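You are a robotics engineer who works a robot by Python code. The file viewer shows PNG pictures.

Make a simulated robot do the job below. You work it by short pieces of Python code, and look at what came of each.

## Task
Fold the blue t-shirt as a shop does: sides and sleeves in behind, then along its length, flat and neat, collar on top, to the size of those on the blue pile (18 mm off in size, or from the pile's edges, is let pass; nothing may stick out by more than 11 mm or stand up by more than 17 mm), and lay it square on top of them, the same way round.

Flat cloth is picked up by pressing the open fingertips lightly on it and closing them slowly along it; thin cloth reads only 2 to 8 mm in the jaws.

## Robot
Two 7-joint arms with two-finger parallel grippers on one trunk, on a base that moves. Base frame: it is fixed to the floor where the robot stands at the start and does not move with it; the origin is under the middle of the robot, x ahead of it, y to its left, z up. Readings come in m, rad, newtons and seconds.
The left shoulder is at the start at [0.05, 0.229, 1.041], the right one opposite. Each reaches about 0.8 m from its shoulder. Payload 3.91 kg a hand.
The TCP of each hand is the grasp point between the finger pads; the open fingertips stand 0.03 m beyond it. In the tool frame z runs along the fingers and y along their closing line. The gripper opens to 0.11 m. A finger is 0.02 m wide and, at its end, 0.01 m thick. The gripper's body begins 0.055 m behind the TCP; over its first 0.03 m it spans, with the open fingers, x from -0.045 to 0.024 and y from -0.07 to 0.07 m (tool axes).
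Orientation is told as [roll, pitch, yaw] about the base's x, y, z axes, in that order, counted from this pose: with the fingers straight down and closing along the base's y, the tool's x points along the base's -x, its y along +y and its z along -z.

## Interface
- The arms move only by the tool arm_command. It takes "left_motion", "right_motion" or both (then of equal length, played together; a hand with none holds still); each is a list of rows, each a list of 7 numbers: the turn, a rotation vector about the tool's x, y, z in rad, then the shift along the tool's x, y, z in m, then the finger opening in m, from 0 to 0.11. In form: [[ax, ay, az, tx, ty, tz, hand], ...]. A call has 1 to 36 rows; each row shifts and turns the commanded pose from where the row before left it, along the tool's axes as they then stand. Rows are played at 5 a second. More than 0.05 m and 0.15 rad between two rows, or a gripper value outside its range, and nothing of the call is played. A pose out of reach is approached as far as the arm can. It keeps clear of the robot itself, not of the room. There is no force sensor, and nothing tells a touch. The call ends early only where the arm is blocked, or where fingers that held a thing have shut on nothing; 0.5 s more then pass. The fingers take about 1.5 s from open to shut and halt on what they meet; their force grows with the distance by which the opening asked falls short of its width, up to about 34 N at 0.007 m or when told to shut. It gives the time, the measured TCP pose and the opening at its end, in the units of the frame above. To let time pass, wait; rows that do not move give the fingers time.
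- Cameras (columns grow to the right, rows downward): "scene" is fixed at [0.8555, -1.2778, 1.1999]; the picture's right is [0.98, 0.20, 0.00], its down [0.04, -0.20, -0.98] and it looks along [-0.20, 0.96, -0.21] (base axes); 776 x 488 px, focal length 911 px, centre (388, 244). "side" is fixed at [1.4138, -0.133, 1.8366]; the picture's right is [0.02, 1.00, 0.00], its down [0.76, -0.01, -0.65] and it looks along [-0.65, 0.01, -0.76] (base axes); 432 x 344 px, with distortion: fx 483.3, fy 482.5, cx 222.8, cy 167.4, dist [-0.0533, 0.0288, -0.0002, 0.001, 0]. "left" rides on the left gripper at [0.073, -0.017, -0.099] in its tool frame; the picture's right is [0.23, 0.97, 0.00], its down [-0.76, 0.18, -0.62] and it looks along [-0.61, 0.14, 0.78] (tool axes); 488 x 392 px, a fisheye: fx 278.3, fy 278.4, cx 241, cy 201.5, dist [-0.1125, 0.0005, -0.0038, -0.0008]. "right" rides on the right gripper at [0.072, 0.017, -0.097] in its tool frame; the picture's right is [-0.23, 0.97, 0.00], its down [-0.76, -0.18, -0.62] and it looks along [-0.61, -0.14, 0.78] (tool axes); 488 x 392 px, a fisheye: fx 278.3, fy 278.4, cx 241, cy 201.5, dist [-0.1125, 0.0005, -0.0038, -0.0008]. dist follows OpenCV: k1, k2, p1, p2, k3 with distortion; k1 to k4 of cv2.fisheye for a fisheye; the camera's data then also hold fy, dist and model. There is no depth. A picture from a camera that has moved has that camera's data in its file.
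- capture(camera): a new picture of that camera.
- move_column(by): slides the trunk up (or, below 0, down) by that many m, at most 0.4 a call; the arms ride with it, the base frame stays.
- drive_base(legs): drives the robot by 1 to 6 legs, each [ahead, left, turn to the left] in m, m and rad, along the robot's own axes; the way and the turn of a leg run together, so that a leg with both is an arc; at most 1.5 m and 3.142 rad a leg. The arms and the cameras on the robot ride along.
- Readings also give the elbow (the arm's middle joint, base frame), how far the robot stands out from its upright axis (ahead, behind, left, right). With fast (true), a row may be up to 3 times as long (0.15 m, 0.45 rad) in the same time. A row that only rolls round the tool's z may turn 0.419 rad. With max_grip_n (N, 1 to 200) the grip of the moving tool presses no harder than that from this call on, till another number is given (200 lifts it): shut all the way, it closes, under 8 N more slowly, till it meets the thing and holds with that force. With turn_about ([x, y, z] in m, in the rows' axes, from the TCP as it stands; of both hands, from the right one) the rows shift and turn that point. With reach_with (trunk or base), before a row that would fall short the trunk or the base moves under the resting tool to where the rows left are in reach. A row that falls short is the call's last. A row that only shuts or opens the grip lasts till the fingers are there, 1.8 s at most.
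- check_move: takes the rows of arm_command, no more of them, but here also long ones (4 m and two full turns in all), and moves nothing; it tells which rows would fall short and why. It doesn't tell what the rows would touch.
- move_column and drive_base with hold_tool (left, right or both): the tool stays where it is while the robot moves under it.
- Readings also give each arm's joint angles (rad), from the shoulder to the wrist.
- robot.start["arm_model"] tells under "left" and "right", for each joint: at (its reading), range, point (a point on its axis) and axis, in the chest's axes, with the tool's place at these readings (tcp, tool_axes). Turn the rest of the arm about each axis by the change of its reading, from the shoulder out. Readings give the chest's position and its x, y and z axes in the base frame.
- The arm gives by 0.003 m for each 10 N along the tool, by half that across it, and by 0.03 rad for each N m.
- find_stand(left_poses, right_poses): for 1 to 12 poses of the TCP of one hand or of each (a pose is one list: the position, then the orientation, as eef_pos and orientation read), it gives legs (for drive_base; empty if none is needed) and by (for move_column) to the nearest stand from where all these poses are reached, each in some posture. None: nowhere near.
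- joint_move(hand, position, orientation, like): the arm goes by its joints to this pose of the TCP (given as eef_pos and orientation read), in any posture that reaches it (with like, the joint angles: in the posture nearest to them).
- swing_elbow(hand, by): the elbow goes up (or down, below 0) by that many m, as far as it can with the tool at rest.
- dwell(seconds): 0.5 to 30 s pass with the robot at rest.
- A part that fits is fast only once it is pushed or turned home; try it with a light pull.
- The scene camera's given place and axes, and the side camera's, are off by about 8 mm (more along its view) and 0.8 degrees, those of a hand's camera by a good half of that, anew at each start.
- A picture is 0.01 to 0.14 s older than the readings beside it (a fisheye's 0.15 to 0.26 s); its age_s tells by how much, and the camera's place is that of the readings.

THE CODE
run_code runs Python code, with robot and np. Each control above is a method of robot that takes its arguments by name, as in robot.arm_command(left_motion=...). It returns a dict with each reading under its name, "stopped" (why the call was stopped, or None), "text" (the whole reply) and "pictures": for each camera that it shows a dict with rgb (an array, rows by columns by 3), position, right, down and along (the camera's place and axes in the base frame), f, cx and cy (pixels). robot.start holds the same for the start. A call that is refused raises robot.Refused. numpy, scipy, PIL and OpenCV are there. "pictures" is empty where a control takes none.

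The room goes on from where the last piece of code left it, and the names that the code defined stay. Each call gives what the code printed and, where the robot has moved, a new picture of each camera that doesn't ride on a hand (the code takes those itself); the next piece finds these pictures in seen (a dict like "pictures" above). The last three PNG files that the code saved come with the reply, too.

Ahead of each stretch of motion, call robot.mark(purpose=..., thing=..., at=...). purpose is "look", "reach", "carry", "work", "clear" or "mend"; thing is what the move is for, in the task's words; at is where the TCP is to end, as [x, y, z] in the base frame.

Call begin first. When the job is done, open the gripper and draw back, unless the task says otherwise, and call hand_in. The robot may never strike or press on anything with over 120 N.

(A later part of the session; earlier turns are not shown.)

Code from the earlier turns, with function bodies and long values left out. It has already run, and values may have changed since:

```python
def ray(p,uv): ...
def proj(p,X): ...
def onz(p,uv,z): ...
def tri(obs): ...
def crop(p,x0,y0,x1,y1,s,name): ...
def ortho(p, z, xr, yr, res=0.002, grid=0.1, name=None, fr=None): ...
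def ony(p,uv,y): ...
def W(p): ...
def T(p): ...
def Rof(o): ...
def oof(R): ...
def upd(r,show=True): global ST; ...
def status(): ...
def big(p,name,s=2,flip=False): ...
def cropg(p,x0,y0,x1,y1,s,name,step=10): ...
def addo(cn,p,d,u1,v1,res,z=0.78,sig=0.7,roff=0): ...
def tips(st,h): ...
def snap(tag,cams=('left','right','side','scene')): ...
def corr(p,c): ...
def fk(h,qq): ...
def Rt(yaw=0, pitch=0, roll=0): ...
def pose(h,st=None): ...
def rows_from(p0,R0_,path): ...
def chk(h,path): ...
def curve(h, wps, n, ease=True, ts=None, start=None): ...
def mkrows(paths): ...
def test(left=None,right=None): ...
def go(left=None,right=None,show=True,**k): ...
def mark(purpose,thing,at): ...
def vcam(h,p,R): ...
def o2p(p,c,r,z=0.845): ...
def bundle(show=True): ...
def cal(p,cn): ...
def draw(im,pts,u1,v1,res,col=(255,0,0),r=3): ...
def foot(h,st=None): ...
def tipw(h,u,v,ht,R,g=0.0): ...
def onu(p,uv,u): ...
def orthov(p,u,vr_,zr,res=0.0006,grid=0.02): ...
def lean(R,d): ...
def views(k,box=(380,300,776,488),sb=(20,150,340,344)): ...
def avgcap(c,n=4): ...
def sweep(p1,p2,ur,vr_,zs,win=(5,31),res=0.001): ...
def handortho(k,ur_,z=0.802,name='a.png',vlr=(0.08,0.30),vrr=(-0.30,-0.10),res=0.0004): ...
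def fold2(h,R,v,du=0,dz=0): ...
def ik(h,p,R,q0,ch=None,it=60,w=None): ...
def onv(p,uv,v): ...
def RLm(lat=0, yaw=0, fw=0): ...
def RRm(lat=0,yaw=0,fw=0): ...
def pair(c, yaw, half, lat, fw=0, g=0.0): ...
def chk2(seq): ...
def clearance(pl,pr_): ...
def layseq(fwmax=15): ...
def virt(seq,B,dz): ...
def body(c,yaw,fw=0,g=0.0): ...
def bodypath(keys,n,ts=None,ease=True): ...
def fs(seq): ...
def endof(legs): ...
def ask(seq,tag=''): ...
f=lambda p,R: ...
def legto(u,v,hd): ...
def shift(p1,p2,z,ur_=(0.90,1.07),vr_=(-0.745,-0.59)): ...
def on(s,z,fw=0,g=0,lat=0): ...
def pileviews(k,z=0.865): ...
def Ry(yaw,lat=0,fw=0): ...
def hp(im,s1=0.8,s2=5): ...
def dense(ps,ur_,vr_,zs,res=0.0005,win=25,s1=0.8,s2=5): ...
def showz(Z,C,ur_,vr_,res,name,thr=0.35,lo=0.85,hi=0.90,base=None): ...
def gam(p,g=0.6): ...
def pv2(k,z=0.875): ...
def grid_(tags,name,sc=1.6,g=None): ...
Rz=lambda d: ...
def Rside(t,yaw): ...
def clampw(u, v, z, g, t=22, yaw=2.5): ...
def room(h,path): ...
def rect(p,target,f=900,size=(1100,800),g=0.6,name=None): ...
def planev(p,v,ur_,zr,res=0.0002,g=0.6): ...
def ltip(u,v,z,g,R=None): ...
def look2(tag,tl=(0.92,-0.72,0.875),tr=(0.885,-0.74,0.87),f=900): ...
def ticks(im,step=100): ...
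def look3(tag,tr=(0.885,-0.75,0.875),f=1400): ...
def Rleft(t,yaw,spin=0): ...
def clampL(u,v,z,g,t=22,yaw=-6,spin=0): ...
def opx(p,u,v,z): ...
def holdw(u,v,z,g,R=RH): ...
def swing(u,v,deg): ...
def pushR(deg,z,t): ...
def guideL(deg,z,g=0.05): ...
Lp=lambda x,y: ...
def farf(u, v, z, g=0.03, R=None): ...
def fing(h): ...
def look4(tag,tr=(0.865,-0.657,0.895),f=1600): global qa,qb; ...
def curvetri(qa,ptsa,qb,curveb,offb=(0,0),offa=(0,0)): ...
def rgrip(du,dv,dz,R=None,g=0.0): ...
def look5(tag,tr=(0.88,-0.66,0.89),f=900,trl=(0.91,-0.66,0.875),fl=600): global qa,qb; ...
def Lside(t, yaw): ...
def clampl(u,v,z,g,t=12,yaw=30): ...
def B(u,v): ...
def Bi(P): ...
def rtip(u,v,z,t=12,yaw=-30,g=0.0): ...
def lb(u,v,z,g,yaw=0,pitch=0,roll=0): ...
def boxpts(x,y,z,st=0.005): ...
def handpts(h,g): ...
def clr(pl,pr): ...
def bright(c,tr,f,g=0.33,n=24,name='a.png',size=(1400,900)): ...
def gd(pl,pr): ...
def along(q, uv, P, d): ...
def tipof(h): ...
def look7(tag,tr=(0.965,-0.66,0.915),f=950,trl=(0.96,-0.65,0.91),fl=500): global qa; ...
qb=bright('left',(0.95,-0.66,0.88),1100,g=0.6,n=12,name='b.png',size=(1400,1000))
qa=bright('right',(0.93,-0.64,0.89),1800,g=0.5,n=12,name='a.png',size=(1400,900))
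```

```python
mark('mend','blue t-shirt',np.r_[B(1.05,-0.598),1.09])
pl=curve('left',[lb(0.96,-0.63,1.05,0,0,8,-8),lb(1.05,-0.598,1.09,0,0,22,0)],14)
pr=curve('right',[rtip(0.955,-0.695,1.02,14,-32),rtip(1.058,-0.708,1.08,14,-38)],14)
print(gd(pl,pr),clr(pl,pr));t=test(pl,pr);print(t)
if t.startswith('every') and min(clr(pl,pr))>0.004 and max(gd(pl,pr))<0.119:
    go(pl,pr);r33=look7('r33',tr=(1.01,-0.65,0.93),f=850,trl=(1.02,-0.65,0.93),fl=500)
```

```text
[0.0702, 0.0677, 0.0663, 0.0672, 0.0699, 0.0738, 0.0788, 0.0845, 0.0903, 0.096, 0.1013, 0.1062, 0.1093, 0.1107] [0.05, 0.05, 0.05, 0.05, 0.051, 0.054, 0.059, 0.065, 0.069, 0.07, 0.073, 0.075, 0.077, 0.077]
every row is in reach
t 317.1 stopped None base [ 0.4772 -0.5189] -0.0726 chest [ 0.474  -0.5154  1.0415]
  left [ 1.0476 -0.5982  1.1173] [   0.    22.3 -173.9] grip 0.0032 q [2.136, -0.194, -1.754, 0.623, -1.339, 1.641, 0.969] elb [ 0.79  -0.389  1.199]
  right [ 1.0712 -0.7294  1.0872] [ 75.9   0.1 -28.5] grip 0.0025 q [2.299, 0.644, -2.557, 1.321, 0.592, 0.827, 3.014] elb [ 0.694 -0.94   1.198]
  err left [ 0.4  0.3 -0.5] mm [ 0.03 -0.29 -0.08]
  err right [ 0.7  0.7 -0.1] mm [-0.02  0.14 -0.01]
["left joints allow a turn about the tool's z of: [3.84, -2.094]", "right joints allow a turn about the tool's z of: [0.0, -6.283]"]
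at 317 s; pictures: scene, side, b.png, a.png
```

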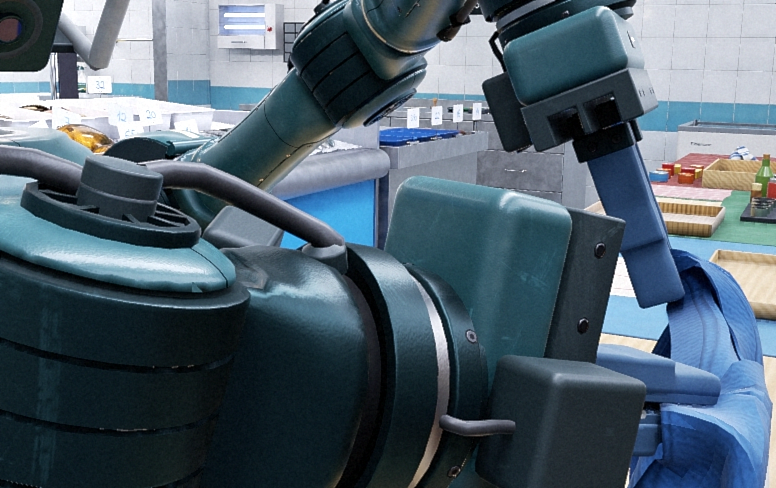

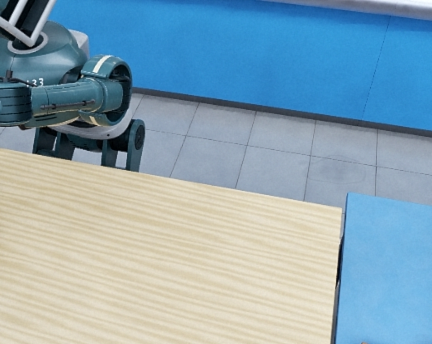

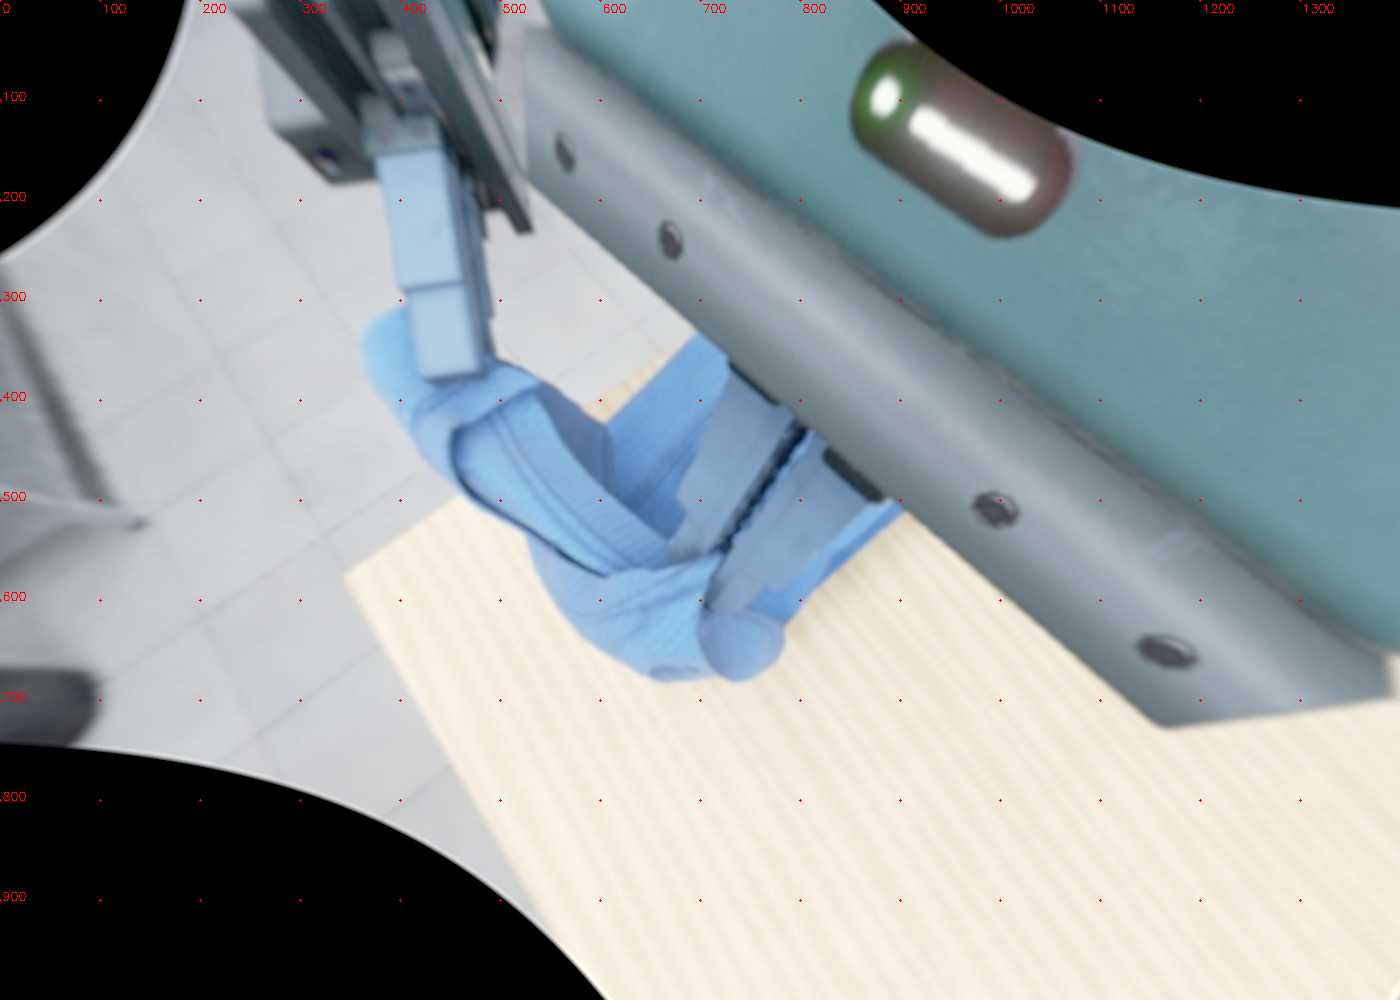

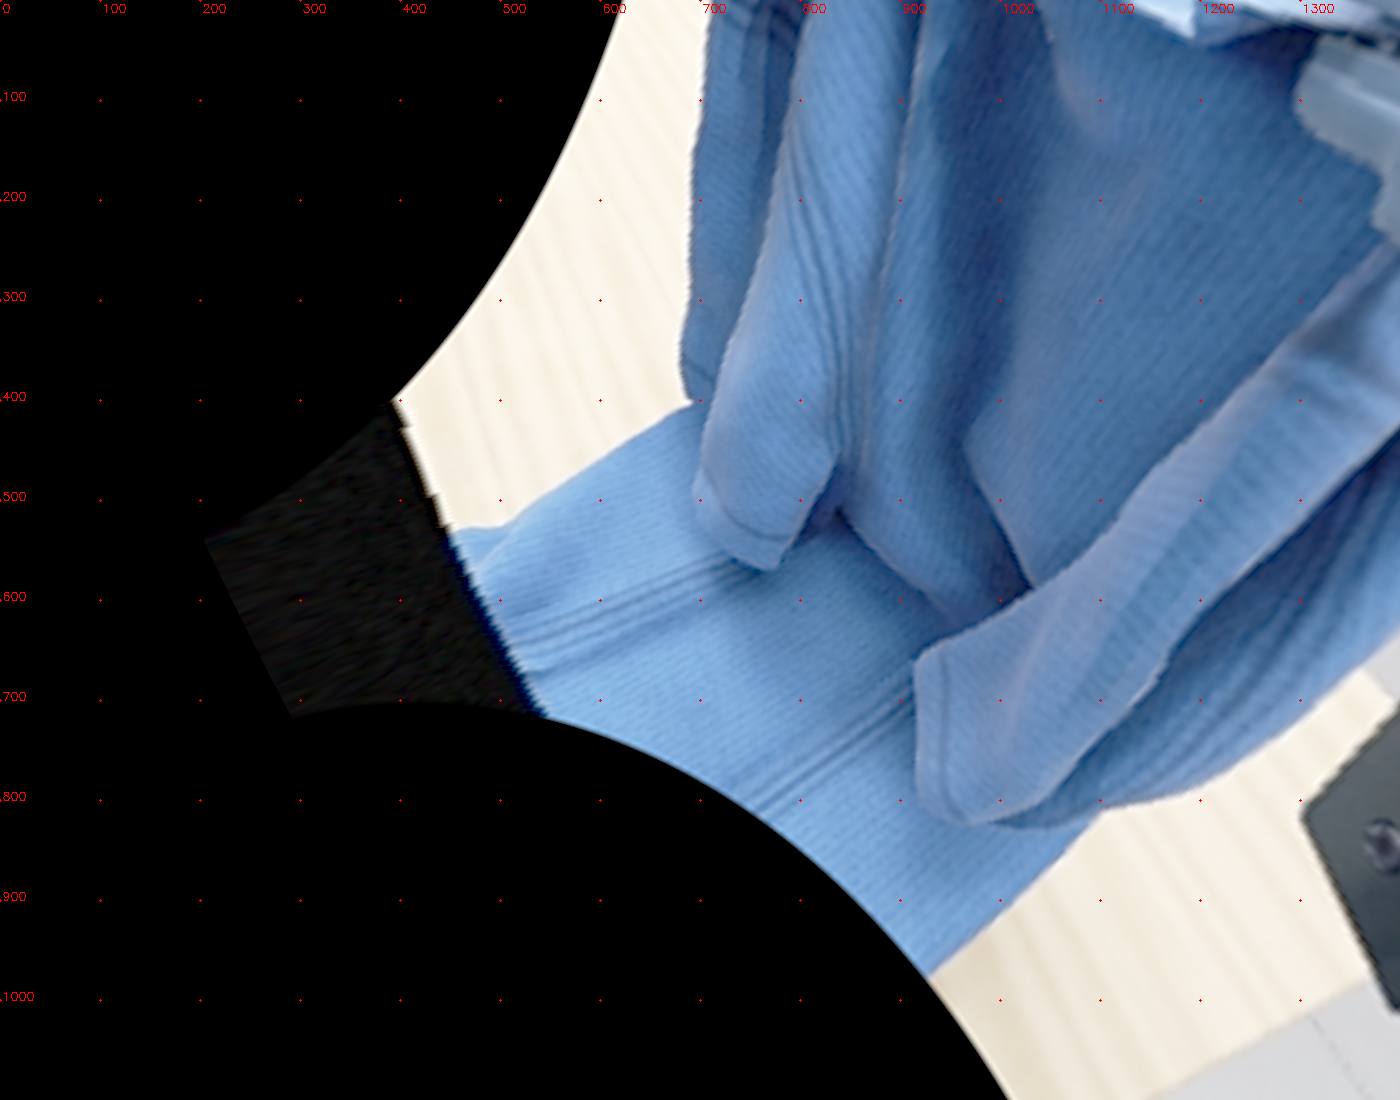

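```python
qa=bright('right',(1.06,-0.65,0.99),520,g=0.5,n=12,name='a.png',size=(1400,1100))
print(Bi(T(qa['position'])))
q=r33['qa']
for nm,px in (('LK',(690,398)),('Lm',(700,490)),('Lm2',(770,568)),('LL',(835,470)),('RK',(918,660)),('Rm',(930,800)),('Rm2',(1050,828)),('RL',(1130,650))):
    print(nm,[Bi(T(onz(q,px,z))) for z in (0.875,0.895,0.915)])
```

```text
[ 0.92   -0.7576  1.1338]
LK [array([ 1.0509, -0.5441,  0.875 ]), array([ 1.0408, -0.5606,  0.895 ]), array([ 1.0306, -0.5771,  0.915 ])]
Lm [array([ 1.0283, -0.5873,  0.875 ]), array([ 1.02  , -0.6004,  0.895 ]), array([ 1.0116, -0.6136,  0.915 ])]
Lm2 [array([ 1.0306, -0.631 ,  0.875 ]), array([ 1.022 , -0.6408,  0.895 ]), array([ 1.0135, -0.6506,  0.915 ])]
LL [array([ 1.0783, -0.6073,  0.875 ]), array([ 1.066 , -0.6189,  0.895 ]), array([ 1.0538, -0.6305,  0.915 ])]
RK [array([ 1.0515, -0.688 ,  0.875 ]), array([ 1.0413, -0.6934,  0.895 ]), array([ 1.0312, -0.6988,  0.915 ])]
Rm [array([ 1.0233, -0.7264,  0.875 ]), array([ 1.0153, -0.7289,  0.895 ]), array([ 1.0074, -0.7313,  0.915 ])]
Rm2 [array([ 1.0482, -0.7523,  0.875 ]), array([ 1.0382, -0.7527,  0.895 ]), array([ 1.0283, -0.7531,  0.915 ])]
RL [array([ 1.1148, -0.7238,  0.875 ]), array([ 1.0997, -0.7264,  0.895 ]), array([ 1.0847, -0.729 ,  0.915 ])]
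at 317 s; pictures: a.png
```

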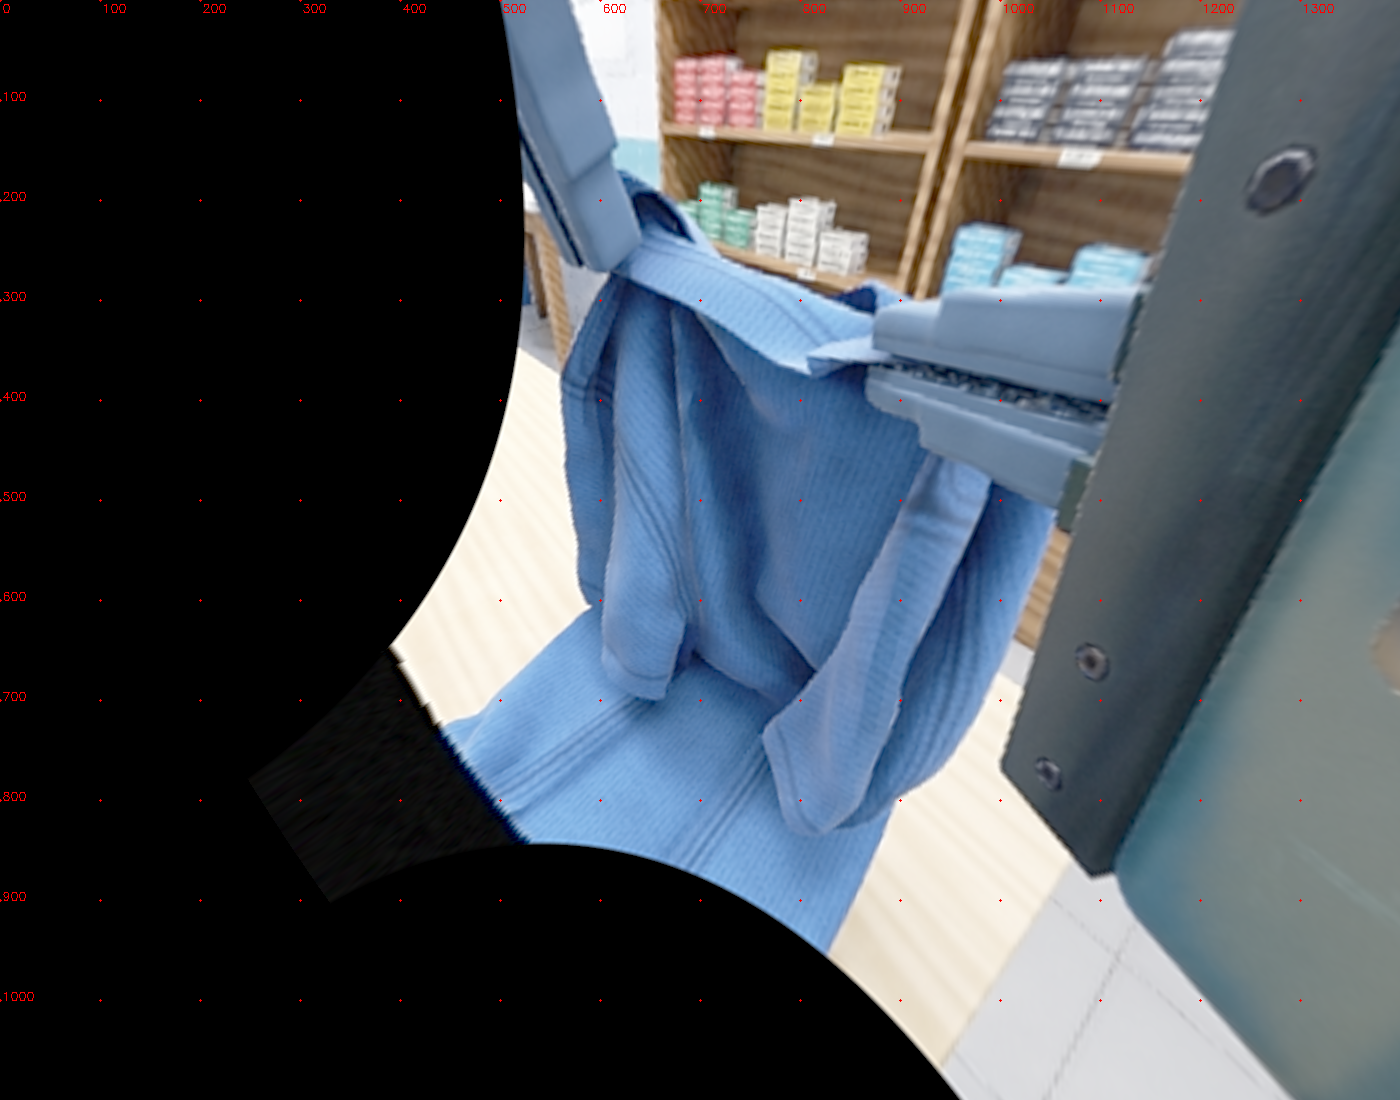

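```python
def onub(q,px,u):
    d=T(ray(q,px))[0];o=T(q['position']);a=Bi(o);b=Bi(o+d*0.2);t=(u-a[0])/(b[0]-a[0]);return (a+(b-a)*t).round(4)
for nm,px in (('hl1',(470,712)),('hl2',(540,645)),('hl3',(590,605)),('hr1',(830,950)),('hr2',(895,802)),('foldc',(700,655)),('foldc2',(790,700))):
    print(nm,Bi(T(onz(qa,px,0.866))))
for nm,px in (('LS',(563,380)),('LK',(588,602)),('RS',(985,525)),('RScrease',(905,505)),('RK',(830,832)),('Rside',(1050,520)),('Rside2',(960,740))):
    print(nm,[onub(qa,px,u) for u in (1.03,1.05,1.07)])
qb=bright('left',(1.08,-0.65,1.0),700,g=0.6,n=8,name='b.png',size=(1400,1000));print(Bi(T(qb['position'])))
```

```text
hl1 [ 0.9556 -0.5508  0.866 ]
hl2 [ 1.0111 -0.5409  0.866 ]
hl3 [ 1.0549 -0.5381  0.866 ]
hr1 [ 0.995  -0.7639  0.866 ]
hr2 [ 1.0691 -0.7575  0.866 ]
foldc [ 1.0731 -0.6238  0.866 ]
foldc2 [ 1.0833 -0.685   0.866 ]
LS [array([ 1.03  , -0.5921,  1.0512]), array([ 1.05  , -0.562 ,  1.0362]), array([ 1.07  , -0.5319,  1.0212])]
LK [array([ 1.03  , -0.5772,  0.917 ]), array([ 1.05  , -0.5445,  0.8776]), array([ 1.07  , -0.5117,  0.8381])]
RS [array([ 1.03  , -0.7458,  1.0613]), array([ 1.05  , -0.7436,  1.0482]), array([ 1.07  , -0.7415,  1.035 ])]
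RScrease [array([ 1.03  , -0.7279,  1.0582]), array([ 1.05  , -0.7225,  1.0444]), array([ 1.07  , -0.717 ,  1.0307])]
RK [array([ 1.03  , -0.741 ,  0.8781]), array([ 1.05  , -0.738 ,  0.8316]), array([ 1.07  , -0.735 ,  0.7851])]
Rside [array([ 1.03  , -0.7563,  1.0682]), array([ 1.05  , -0.7561,  1.0563]), array([ 1.07  , -0.7559,  1.0444])]
Rside2 [array([ 1.03  , -0.764 ,  0.9893]), array([ 1.05  , -0.7652,  0.963 ]), array([ 1.07  , -0.7664,  0.9367])]
[ 1.0682 -0.5856  1.2351]
at 317 s; pictures: b.png
```

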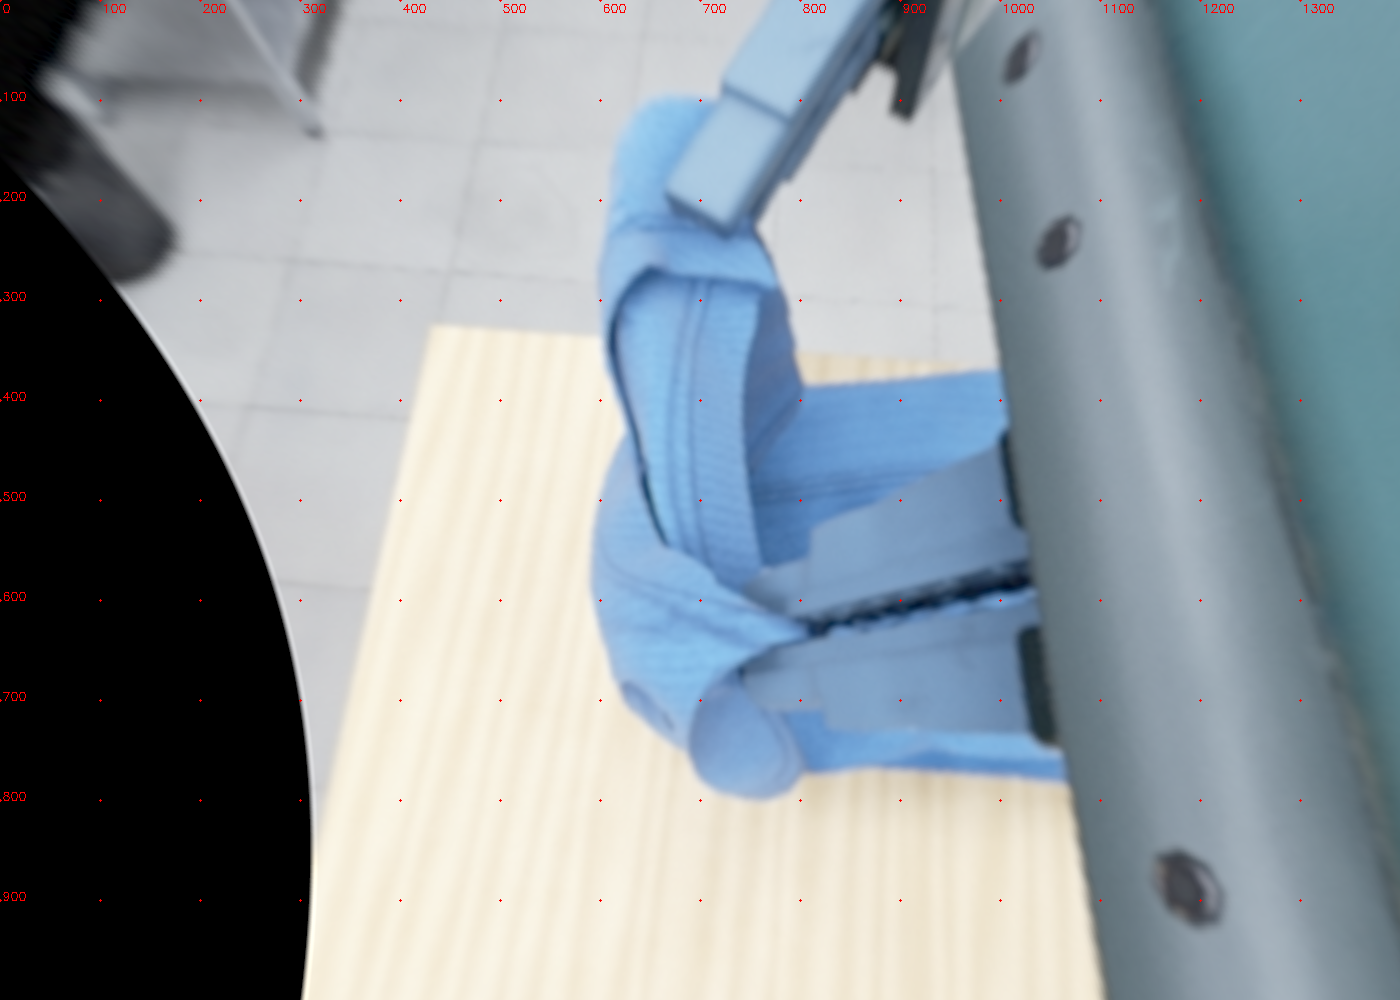

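```python
mark('mend','blue t-shirt',np.r_[B(0.965,-0.63),1.056])
pl=curve('left',[lb(1.042,-0.622,1.086,0,0,21,-3),lb(1.022,-0.629,1.069,0,0,18,-4),lb(0.965,-0.63,1.056,0,0,7,-4)],14,ts=[0,0.25,0.52,1])
pr=curve('right',[rtip(1.058,-0.689,1.073,14,-38),rtip(1.045,-0.683,1.052,14,-37),rtip(0.985,-0.684,1.038,14,-33)],14,ts=[0,0.25,0.52,1])
print(gd(pl,pr),clr(pl,pr));t=test(pl,pr);print(t)
if t.startswith('every') and min(clr(pl,pr))>0.01 and max(gd(pl,pr))<0.119:
    go(pl,pr);r34=look7('r34',tr=(0.99,-0.65,0.94),f=750,trl=(1.0,-0.65,0.93),fl=550)
```

```text
[0.1047, 0.0928, 0.079, 0.0701, 0.0657, 0.063, 0.0614, 0.0603, 0.0595, 0.0591, 0.0589, 0.0593, 0.0599, 0.0603] [0.072, 0.06, 0.047, 0.038, 0.034, 0.031, 0.03, 0.029, 0.029, 0.029, 0.031, 0.033, 0.034, 0.035]
every row is in reach
t 320.7 stopped None base [ 0.4772 -0.5189] -0.0726 chest [ 0.474  -0.5153  1.0415]
  left [ 0.9767 -0.6409  1.0853] [   3.8    6.9 -173.1] grip 0.0032 q [2.089, -0.188, -1.639, 0.752, -1.18, 1.716, 1.161] elb [ 0.797 -0.389  1.189]
  right [ 0.9972 -0.719   1.0452] [ 76.2   0.1 -23.5] grip 0.0025 q [2.367, 0.831, -2.573, 1.653, 0.531, 0.742, 2.883] elb [ 0.654 -0.981  1.185]
  err left [ 0.7  0.3 -0.4] mm [0.23 0.14 0.26]
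  err right [ 0.3  0.6 -0.1] mm [0.23 0.02 0.03]
["left joints allow a turn about the tool's z of: [4.189, -1.92]", "right joints allow a turn about the tool's z of: [0.0, -6.283]"]
at 322 s; pictures: scene, side, b.png, a.png
```

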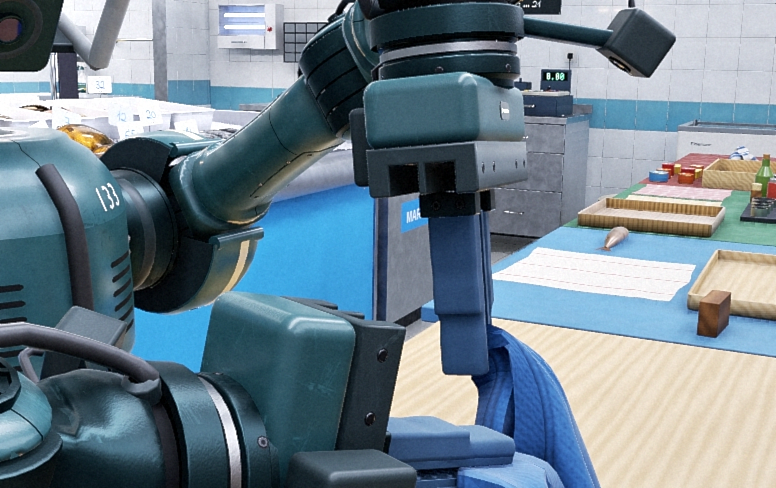

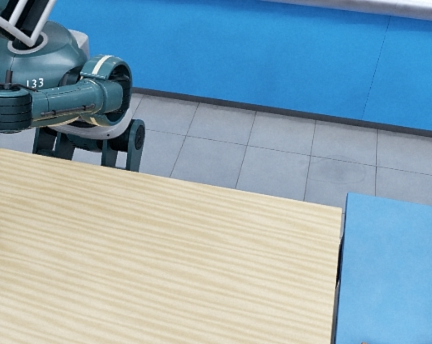

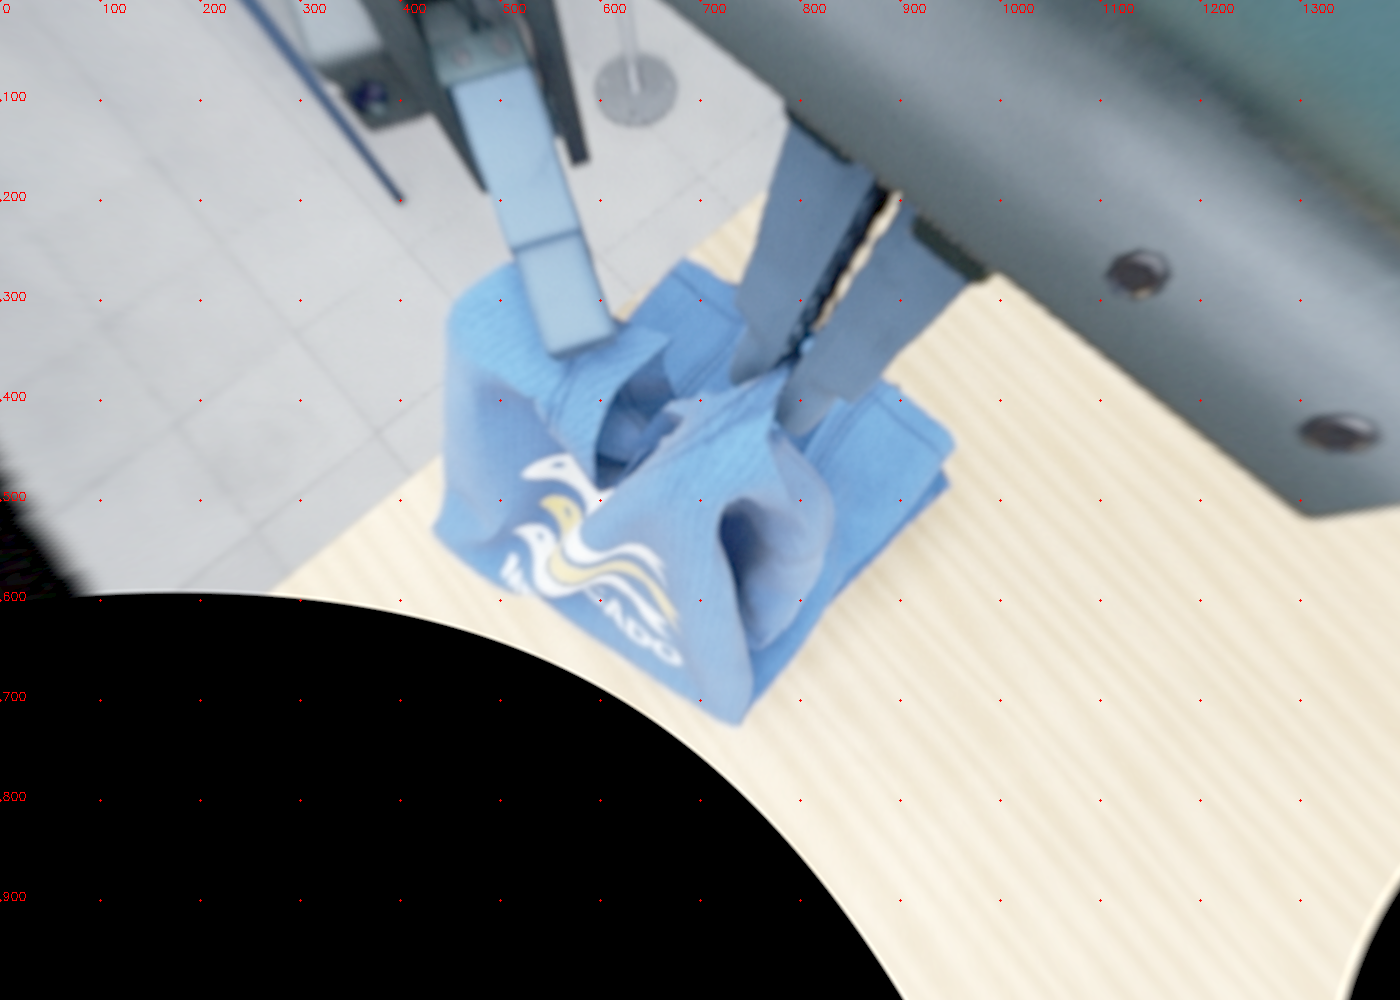

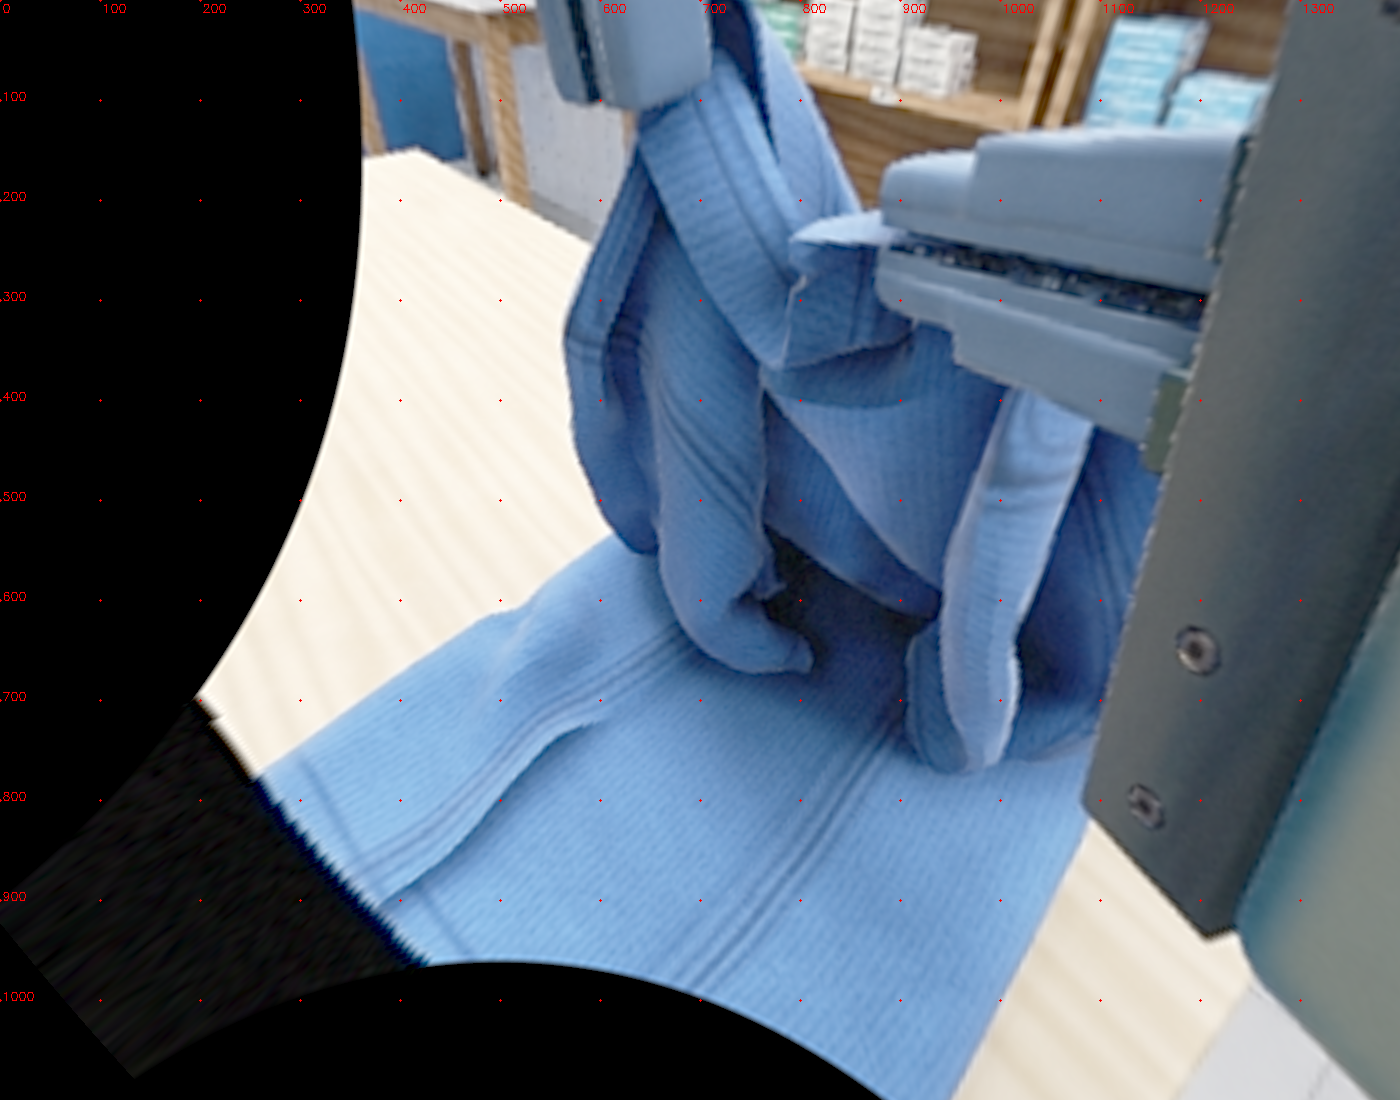

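```python
X,e=tri([(qa,(566,345)),(qb,(832,520))]);print('LS',Bi(T(X)),e)
X,e=tri([(qa,(640,550)),(qb,(762,650))]);print('LK',Bi(T(X)),e)
for nm,px in (('LM',(810,660)),('LMb',(740,672)),('Rb',(965,772)),('RM',(912,660)),('Rside',(1090,745)),('hr',(1085,825)),('hr2',(950,1095)),('wr',(590,722)),('wre',(495,612)),('hl',(260,778)),('hl2',(610,538))):
    print(nm,Bi(T(onz(qa,px,0.868))),Bi(T(onz(qa,px,0.878))))
for nm,px in (('RS',(1075,478)),('RSc',(975,490)),('Rlow',(1015,680))):
    print(nm,[onub(qa,px,u) for u in (0.97,0.985,1.0)])
```

```text
LS [ 0.9694 -0.5918  0.9919] [array([-4.2, -0.8]), array([-3.2,  0.4])]
LK [ 1.0198 -0.5644  0.8622] [array([3. , 0.2]), array([ 2.3, -0.1])]
LM [ 1.0136 -0.659   0.868 ] [ 1.0063 -0.6629  0.878 ]
LMb [ 0.9918 -0.6427  0.868 ] [ 0.9855 -0.6474  0.878 ]
Rb [ 1.0087 -0.7249  0.868 ] [ 1.0017 -0.7258  0.878 ]
RM [ 1.039 -0.688  0.868] [ 1.0306 -0.6906  0.878 ]
Rside [ 1.0463 -0.7522  0.868 ] [ 1.0376 -0.7519  0.878 ]
hr [ 1.0164 -0.7618  0.868 ] [ 1.0091 -0.7611  0.878 ]
hr2 [ 0.9249 -0.7632  0.868 ] [ 0.9216 -0.7624  0.878 ]
wr [ 0.9401 -0.617   0.868 ] [ 0.9361 -0.6228  0.878 ]
wre [ 0.9503 -0.5499  0.868 ] [ 0.9459 -0.5586  0.878 ]
hl [ 0.8536 -0.5514  0.868 ] [ 0.8535 -0.5601  0.878 ]
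hl2 [ 1.0116 -0.5524  0.868 ] [ 1.0044 -0.561   0.878 ]
RS [array([ 0.97  , -0.7267,  1.0133]), array([ 0.985 , -0.7243,  1.0035]), array([ 1.    , -0.7219,  0.9936])]
RSc [array([ 0.97  , -0.7114,  1.0027]), array([ 0.985 , -0.707 ,  0.9915]), array([ 1.    , -0.7026,  0.9803])]
Rlow [array([ 0.97  , -0.7316,  0.9616]), array([ 0.985 , -0.7297,  0.9452]), array([ 1.    , -0.7279,  0.9288])]
at 322 s; pictures: none, as the robot has not moved
```

```python
mark('mend','blue t-shirt',np.r_[B(0.868,-0.632),0.972])
pl=curve('left',[lb(0.91,-0.632,1.022,0,0,0,-4),lb(0.868,-0.632,0.972,0,0,-5,-3)],11)
pr=curve('right',[rtip(0.926,-0.676,1.002,14,-31),rtip(0.885,-0.674,0.953,14,-30)],11)
print(gd(pl,pr),clr(pl,pr));t=test(pl,pr);print(t)
if t.startswith('every') and min(clr(pl,pr))>0.01 and max(gd(pl,pr))<0.119:
    go(pl,pr);r35=look7('r35',tr=(0.92,-0.65,0.90),f=800,trl=(0.93,-0.65,0.89),fl=700)
```

```text
[0.0593, 0.0573, 0.0552, 0.0534, 0.0518, 0.0506, 0.0497, 0.0492, 0.049, 0.049, 0.0491] [0.035, 0.033, 0.032, 0.03, 0.029, 0.027, 0.026, 0.026, 0.026, 0.026, 0.026]
every row is in reach
t 324.2 stopped None base [ 0.4772 -0.5189] -0.0726 chest [ 0.474  -0.5153  1.0415]
  left [ 0.8876 -0.6592  1.0002] [   3.1   -4.9 -174. ] grip 0.0032 q [1.967, -0.089, -1.616, 1.183, -1.084, 1.602, 1.466] elb [ 0.821 -0.36   1.159]
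  right [ 0.8986 -0.7264  0.9605] [ 75.9   0.1 -20.6] grip 0.0025 q [2.314, 1.183, -2.58, 2.005, 0.234, 0.607, 2.833] elb [ 0.59  -1.037  1.115]
  err left [ 0.6 -0.1 -1.6] mm [-0.07 -0.07  0.07]
  err right [0.6 0.4 0.2] mm [-0.04  0.14 -0.11]
["left joints allow a turn about the tool's z of: [4.538, -1.92]", "right joints allow a turn about the tool's z of: [0.175, -6.283]"]
at 324 s; pictures: scene, side, b.png, a.png
```

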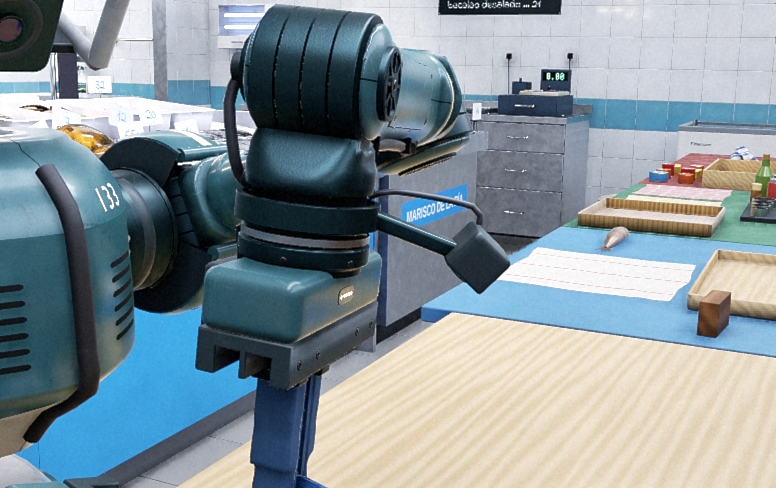

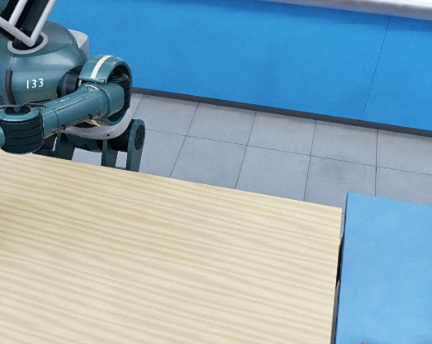

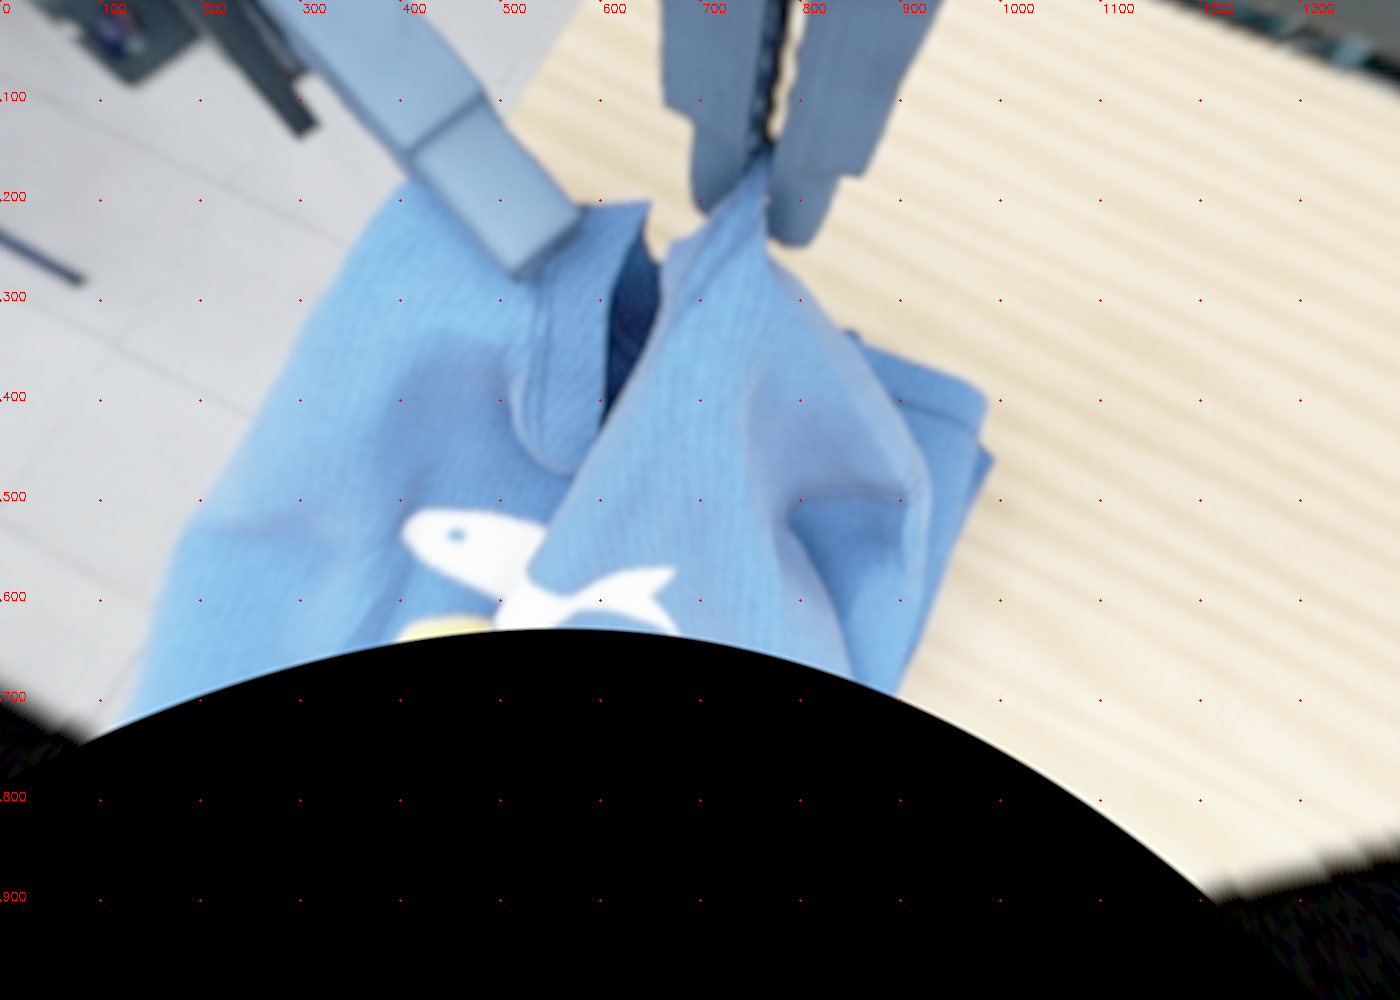

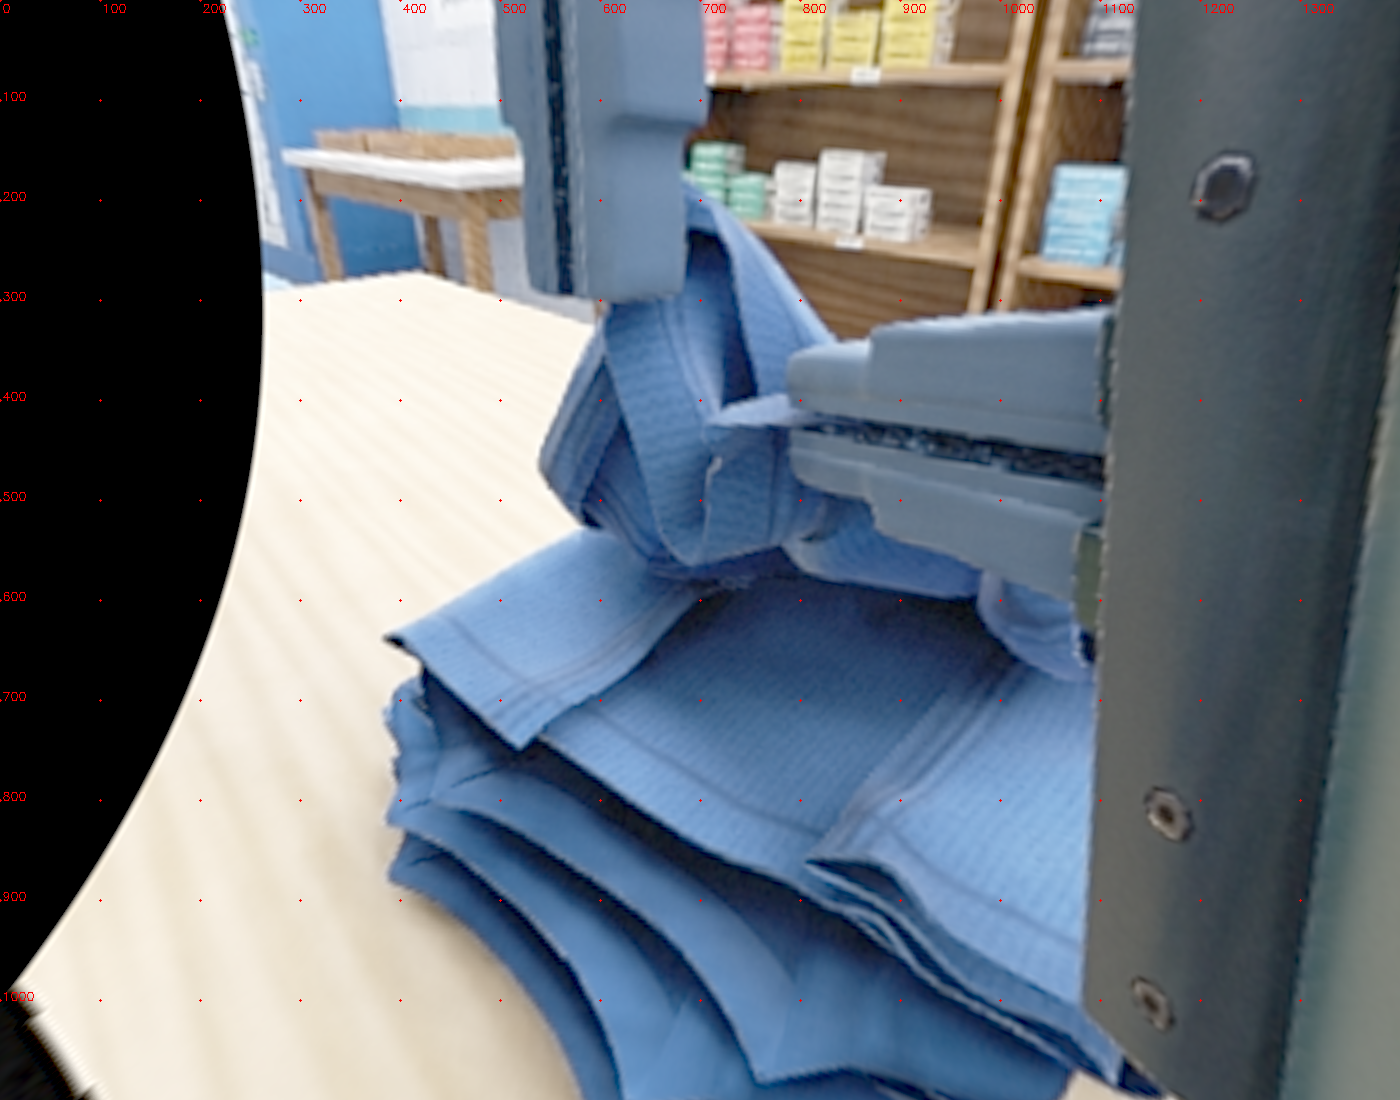

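```python
X,e=tri([(qa,(540,465)),(qb,(925,490))]);print('LS',Bi(T(X)),e)
for nm,px in (('RS',(1072,640)),('RSc',(985,610)),('Rlow',(1070,678))):
    print(nm,[onub(qa,px,u) for u in (0.89,0.905,0.92)])
for nm,px,zs in (('r1',(385,205),(0.93,0.945)),('r2',(290,340),(0.91,0.93)),('r3',(185,530),(0.89,0.905)),('r4',(130,705),(0.88,0.895)),('lf',(770,480),(0.92,0.94)),('lf2',(850,670),(0.89,0.91)),('sk',(920,620),(0.875,0.89))):
    print(nm,[Bi(T(onz(qb,px,z))) for z in zs])
```

```text
LS [ 0.8986 -0.5725  0.9127] [array([0.1, 0. ]), array([ 0.1, -0. ])]
RS [array([ 0.89  , -0.7237,  0.9212]), array([ 0.905 , -0.7216,  0.9117]), array([ 0.92  , -0.7195,  0.9021])]
RSc [array([ 0.89  , -0.7076,  0.9211]), array([ 0.905 , -0.7037,  0.9116]), array([ 0.92  , -0.6998,  0.9021])]
Rlow [array([ 0.89  , -0.7251,  0.9132]), array([ 0.905 , -0.7231,  0.9028]), array([ 0.92  , -0.7212,  0.8924])]
r1 [array([ 0.8732, -0.7259,  0.93  ]), array([ 0.8804, -0.7158,  0.945 ])]
r2 [array([ 0.9095, -0.7486,  0.91  ]), array([ 0.914 , -0.7341,  0.93  ])]
r3 [array([ 0.968 , -0.7685,  0.89  ]), array([ 0.9667, -0.7572,  0.905 ])]
r4 [array([ 1.0206, -0.7691,  0.88  ]), array([ 1.0156, -0.7584,  0.895 ])]
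lf [array([ 0.9099, -0.6119,  0.92  ]), array([ 0.9147, -0.6126,  0.94  ])]
lf2 [array([ 0.9481, -0.5742,  0.89  ]), array([ 0.9484, -0.5785,  0.91  ])]
sk [array([ 0.9272, -0.5546,  0.875 ]), array([ 0.9289, -0.559 ,  0.89  ])]
at 324 s; pictures: none, as the robot has not moved
```

```python
mark('mend','blue t-shirt',np.r_[B(0.90,-0.674),0.997])
pl=curve('left',[lb(0.885,-0.642,0.99,0,0,-4,-8),lb(0.90,-0.674,0.997,0,0,-2,-16)],9)
pr=curve('right',[rtip(0.869,-0.675,0.927,14,-30),rtip(0.86,-0.70,0.915,14,-30)],9)
print(gd(pl,pr),clr(pl,pr));t=test(pl,pr);print(t)
if t.startswith('every') and min(clr(pl,pr))>0.01 and max(gd(pl,pr))<0.119:
    go(pl,pr);r36=look7('r36',tr=(0.92,-0.65,0.90),f=800,trl=(0.93,-0.65,0.89),fl=700)
```

```text
[0.0496, 0.0547, 0.063, 0.0703, 0.0764, 0.0828, 0.0889, 0.0933, 0.0949] [0.028, 0.038, 0.047, 0.054, 0.059, 0.065, 0.07, 0.075, 0.076]
every row is in reach
t 326.5 stopped None base [ 0.4772 -0.5189] -0.0726 chest [ 0.4742 -0.5155  1.0445]
  left [ 0.9242 -0.6886  1.024 ] [  15.9   -1.6 -174.5] grip 0.0032 q [1.962, -0.082, -1.59, 1.101, -1.119, 1.433, 1.379] elb [ 0.821 -0.358  1.161]
  right [ 0.8782 -0.7563  0.9226] [ 76.    0.1 -20.5] grip 0.0025 q [2.061, 1.367, -2.375, 1.995, -0.021, 0.667, 2.913] elb [ 0.558 -1.053  1.068]
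  err left [ 1.1  0.1 -1.8] mm [ 0.11 -0.31 -0.16]
  err right [0.5 0.2 0.3] mm [0.02 0.12 0.01]
["left joints allow a turn about the tool's z of: [4.363, -1.745]", "right joints allow a turn about the tool's z of: [0.175, -6.109]"]
at 327 s; pictures: scene, side, b.png, a.png
```

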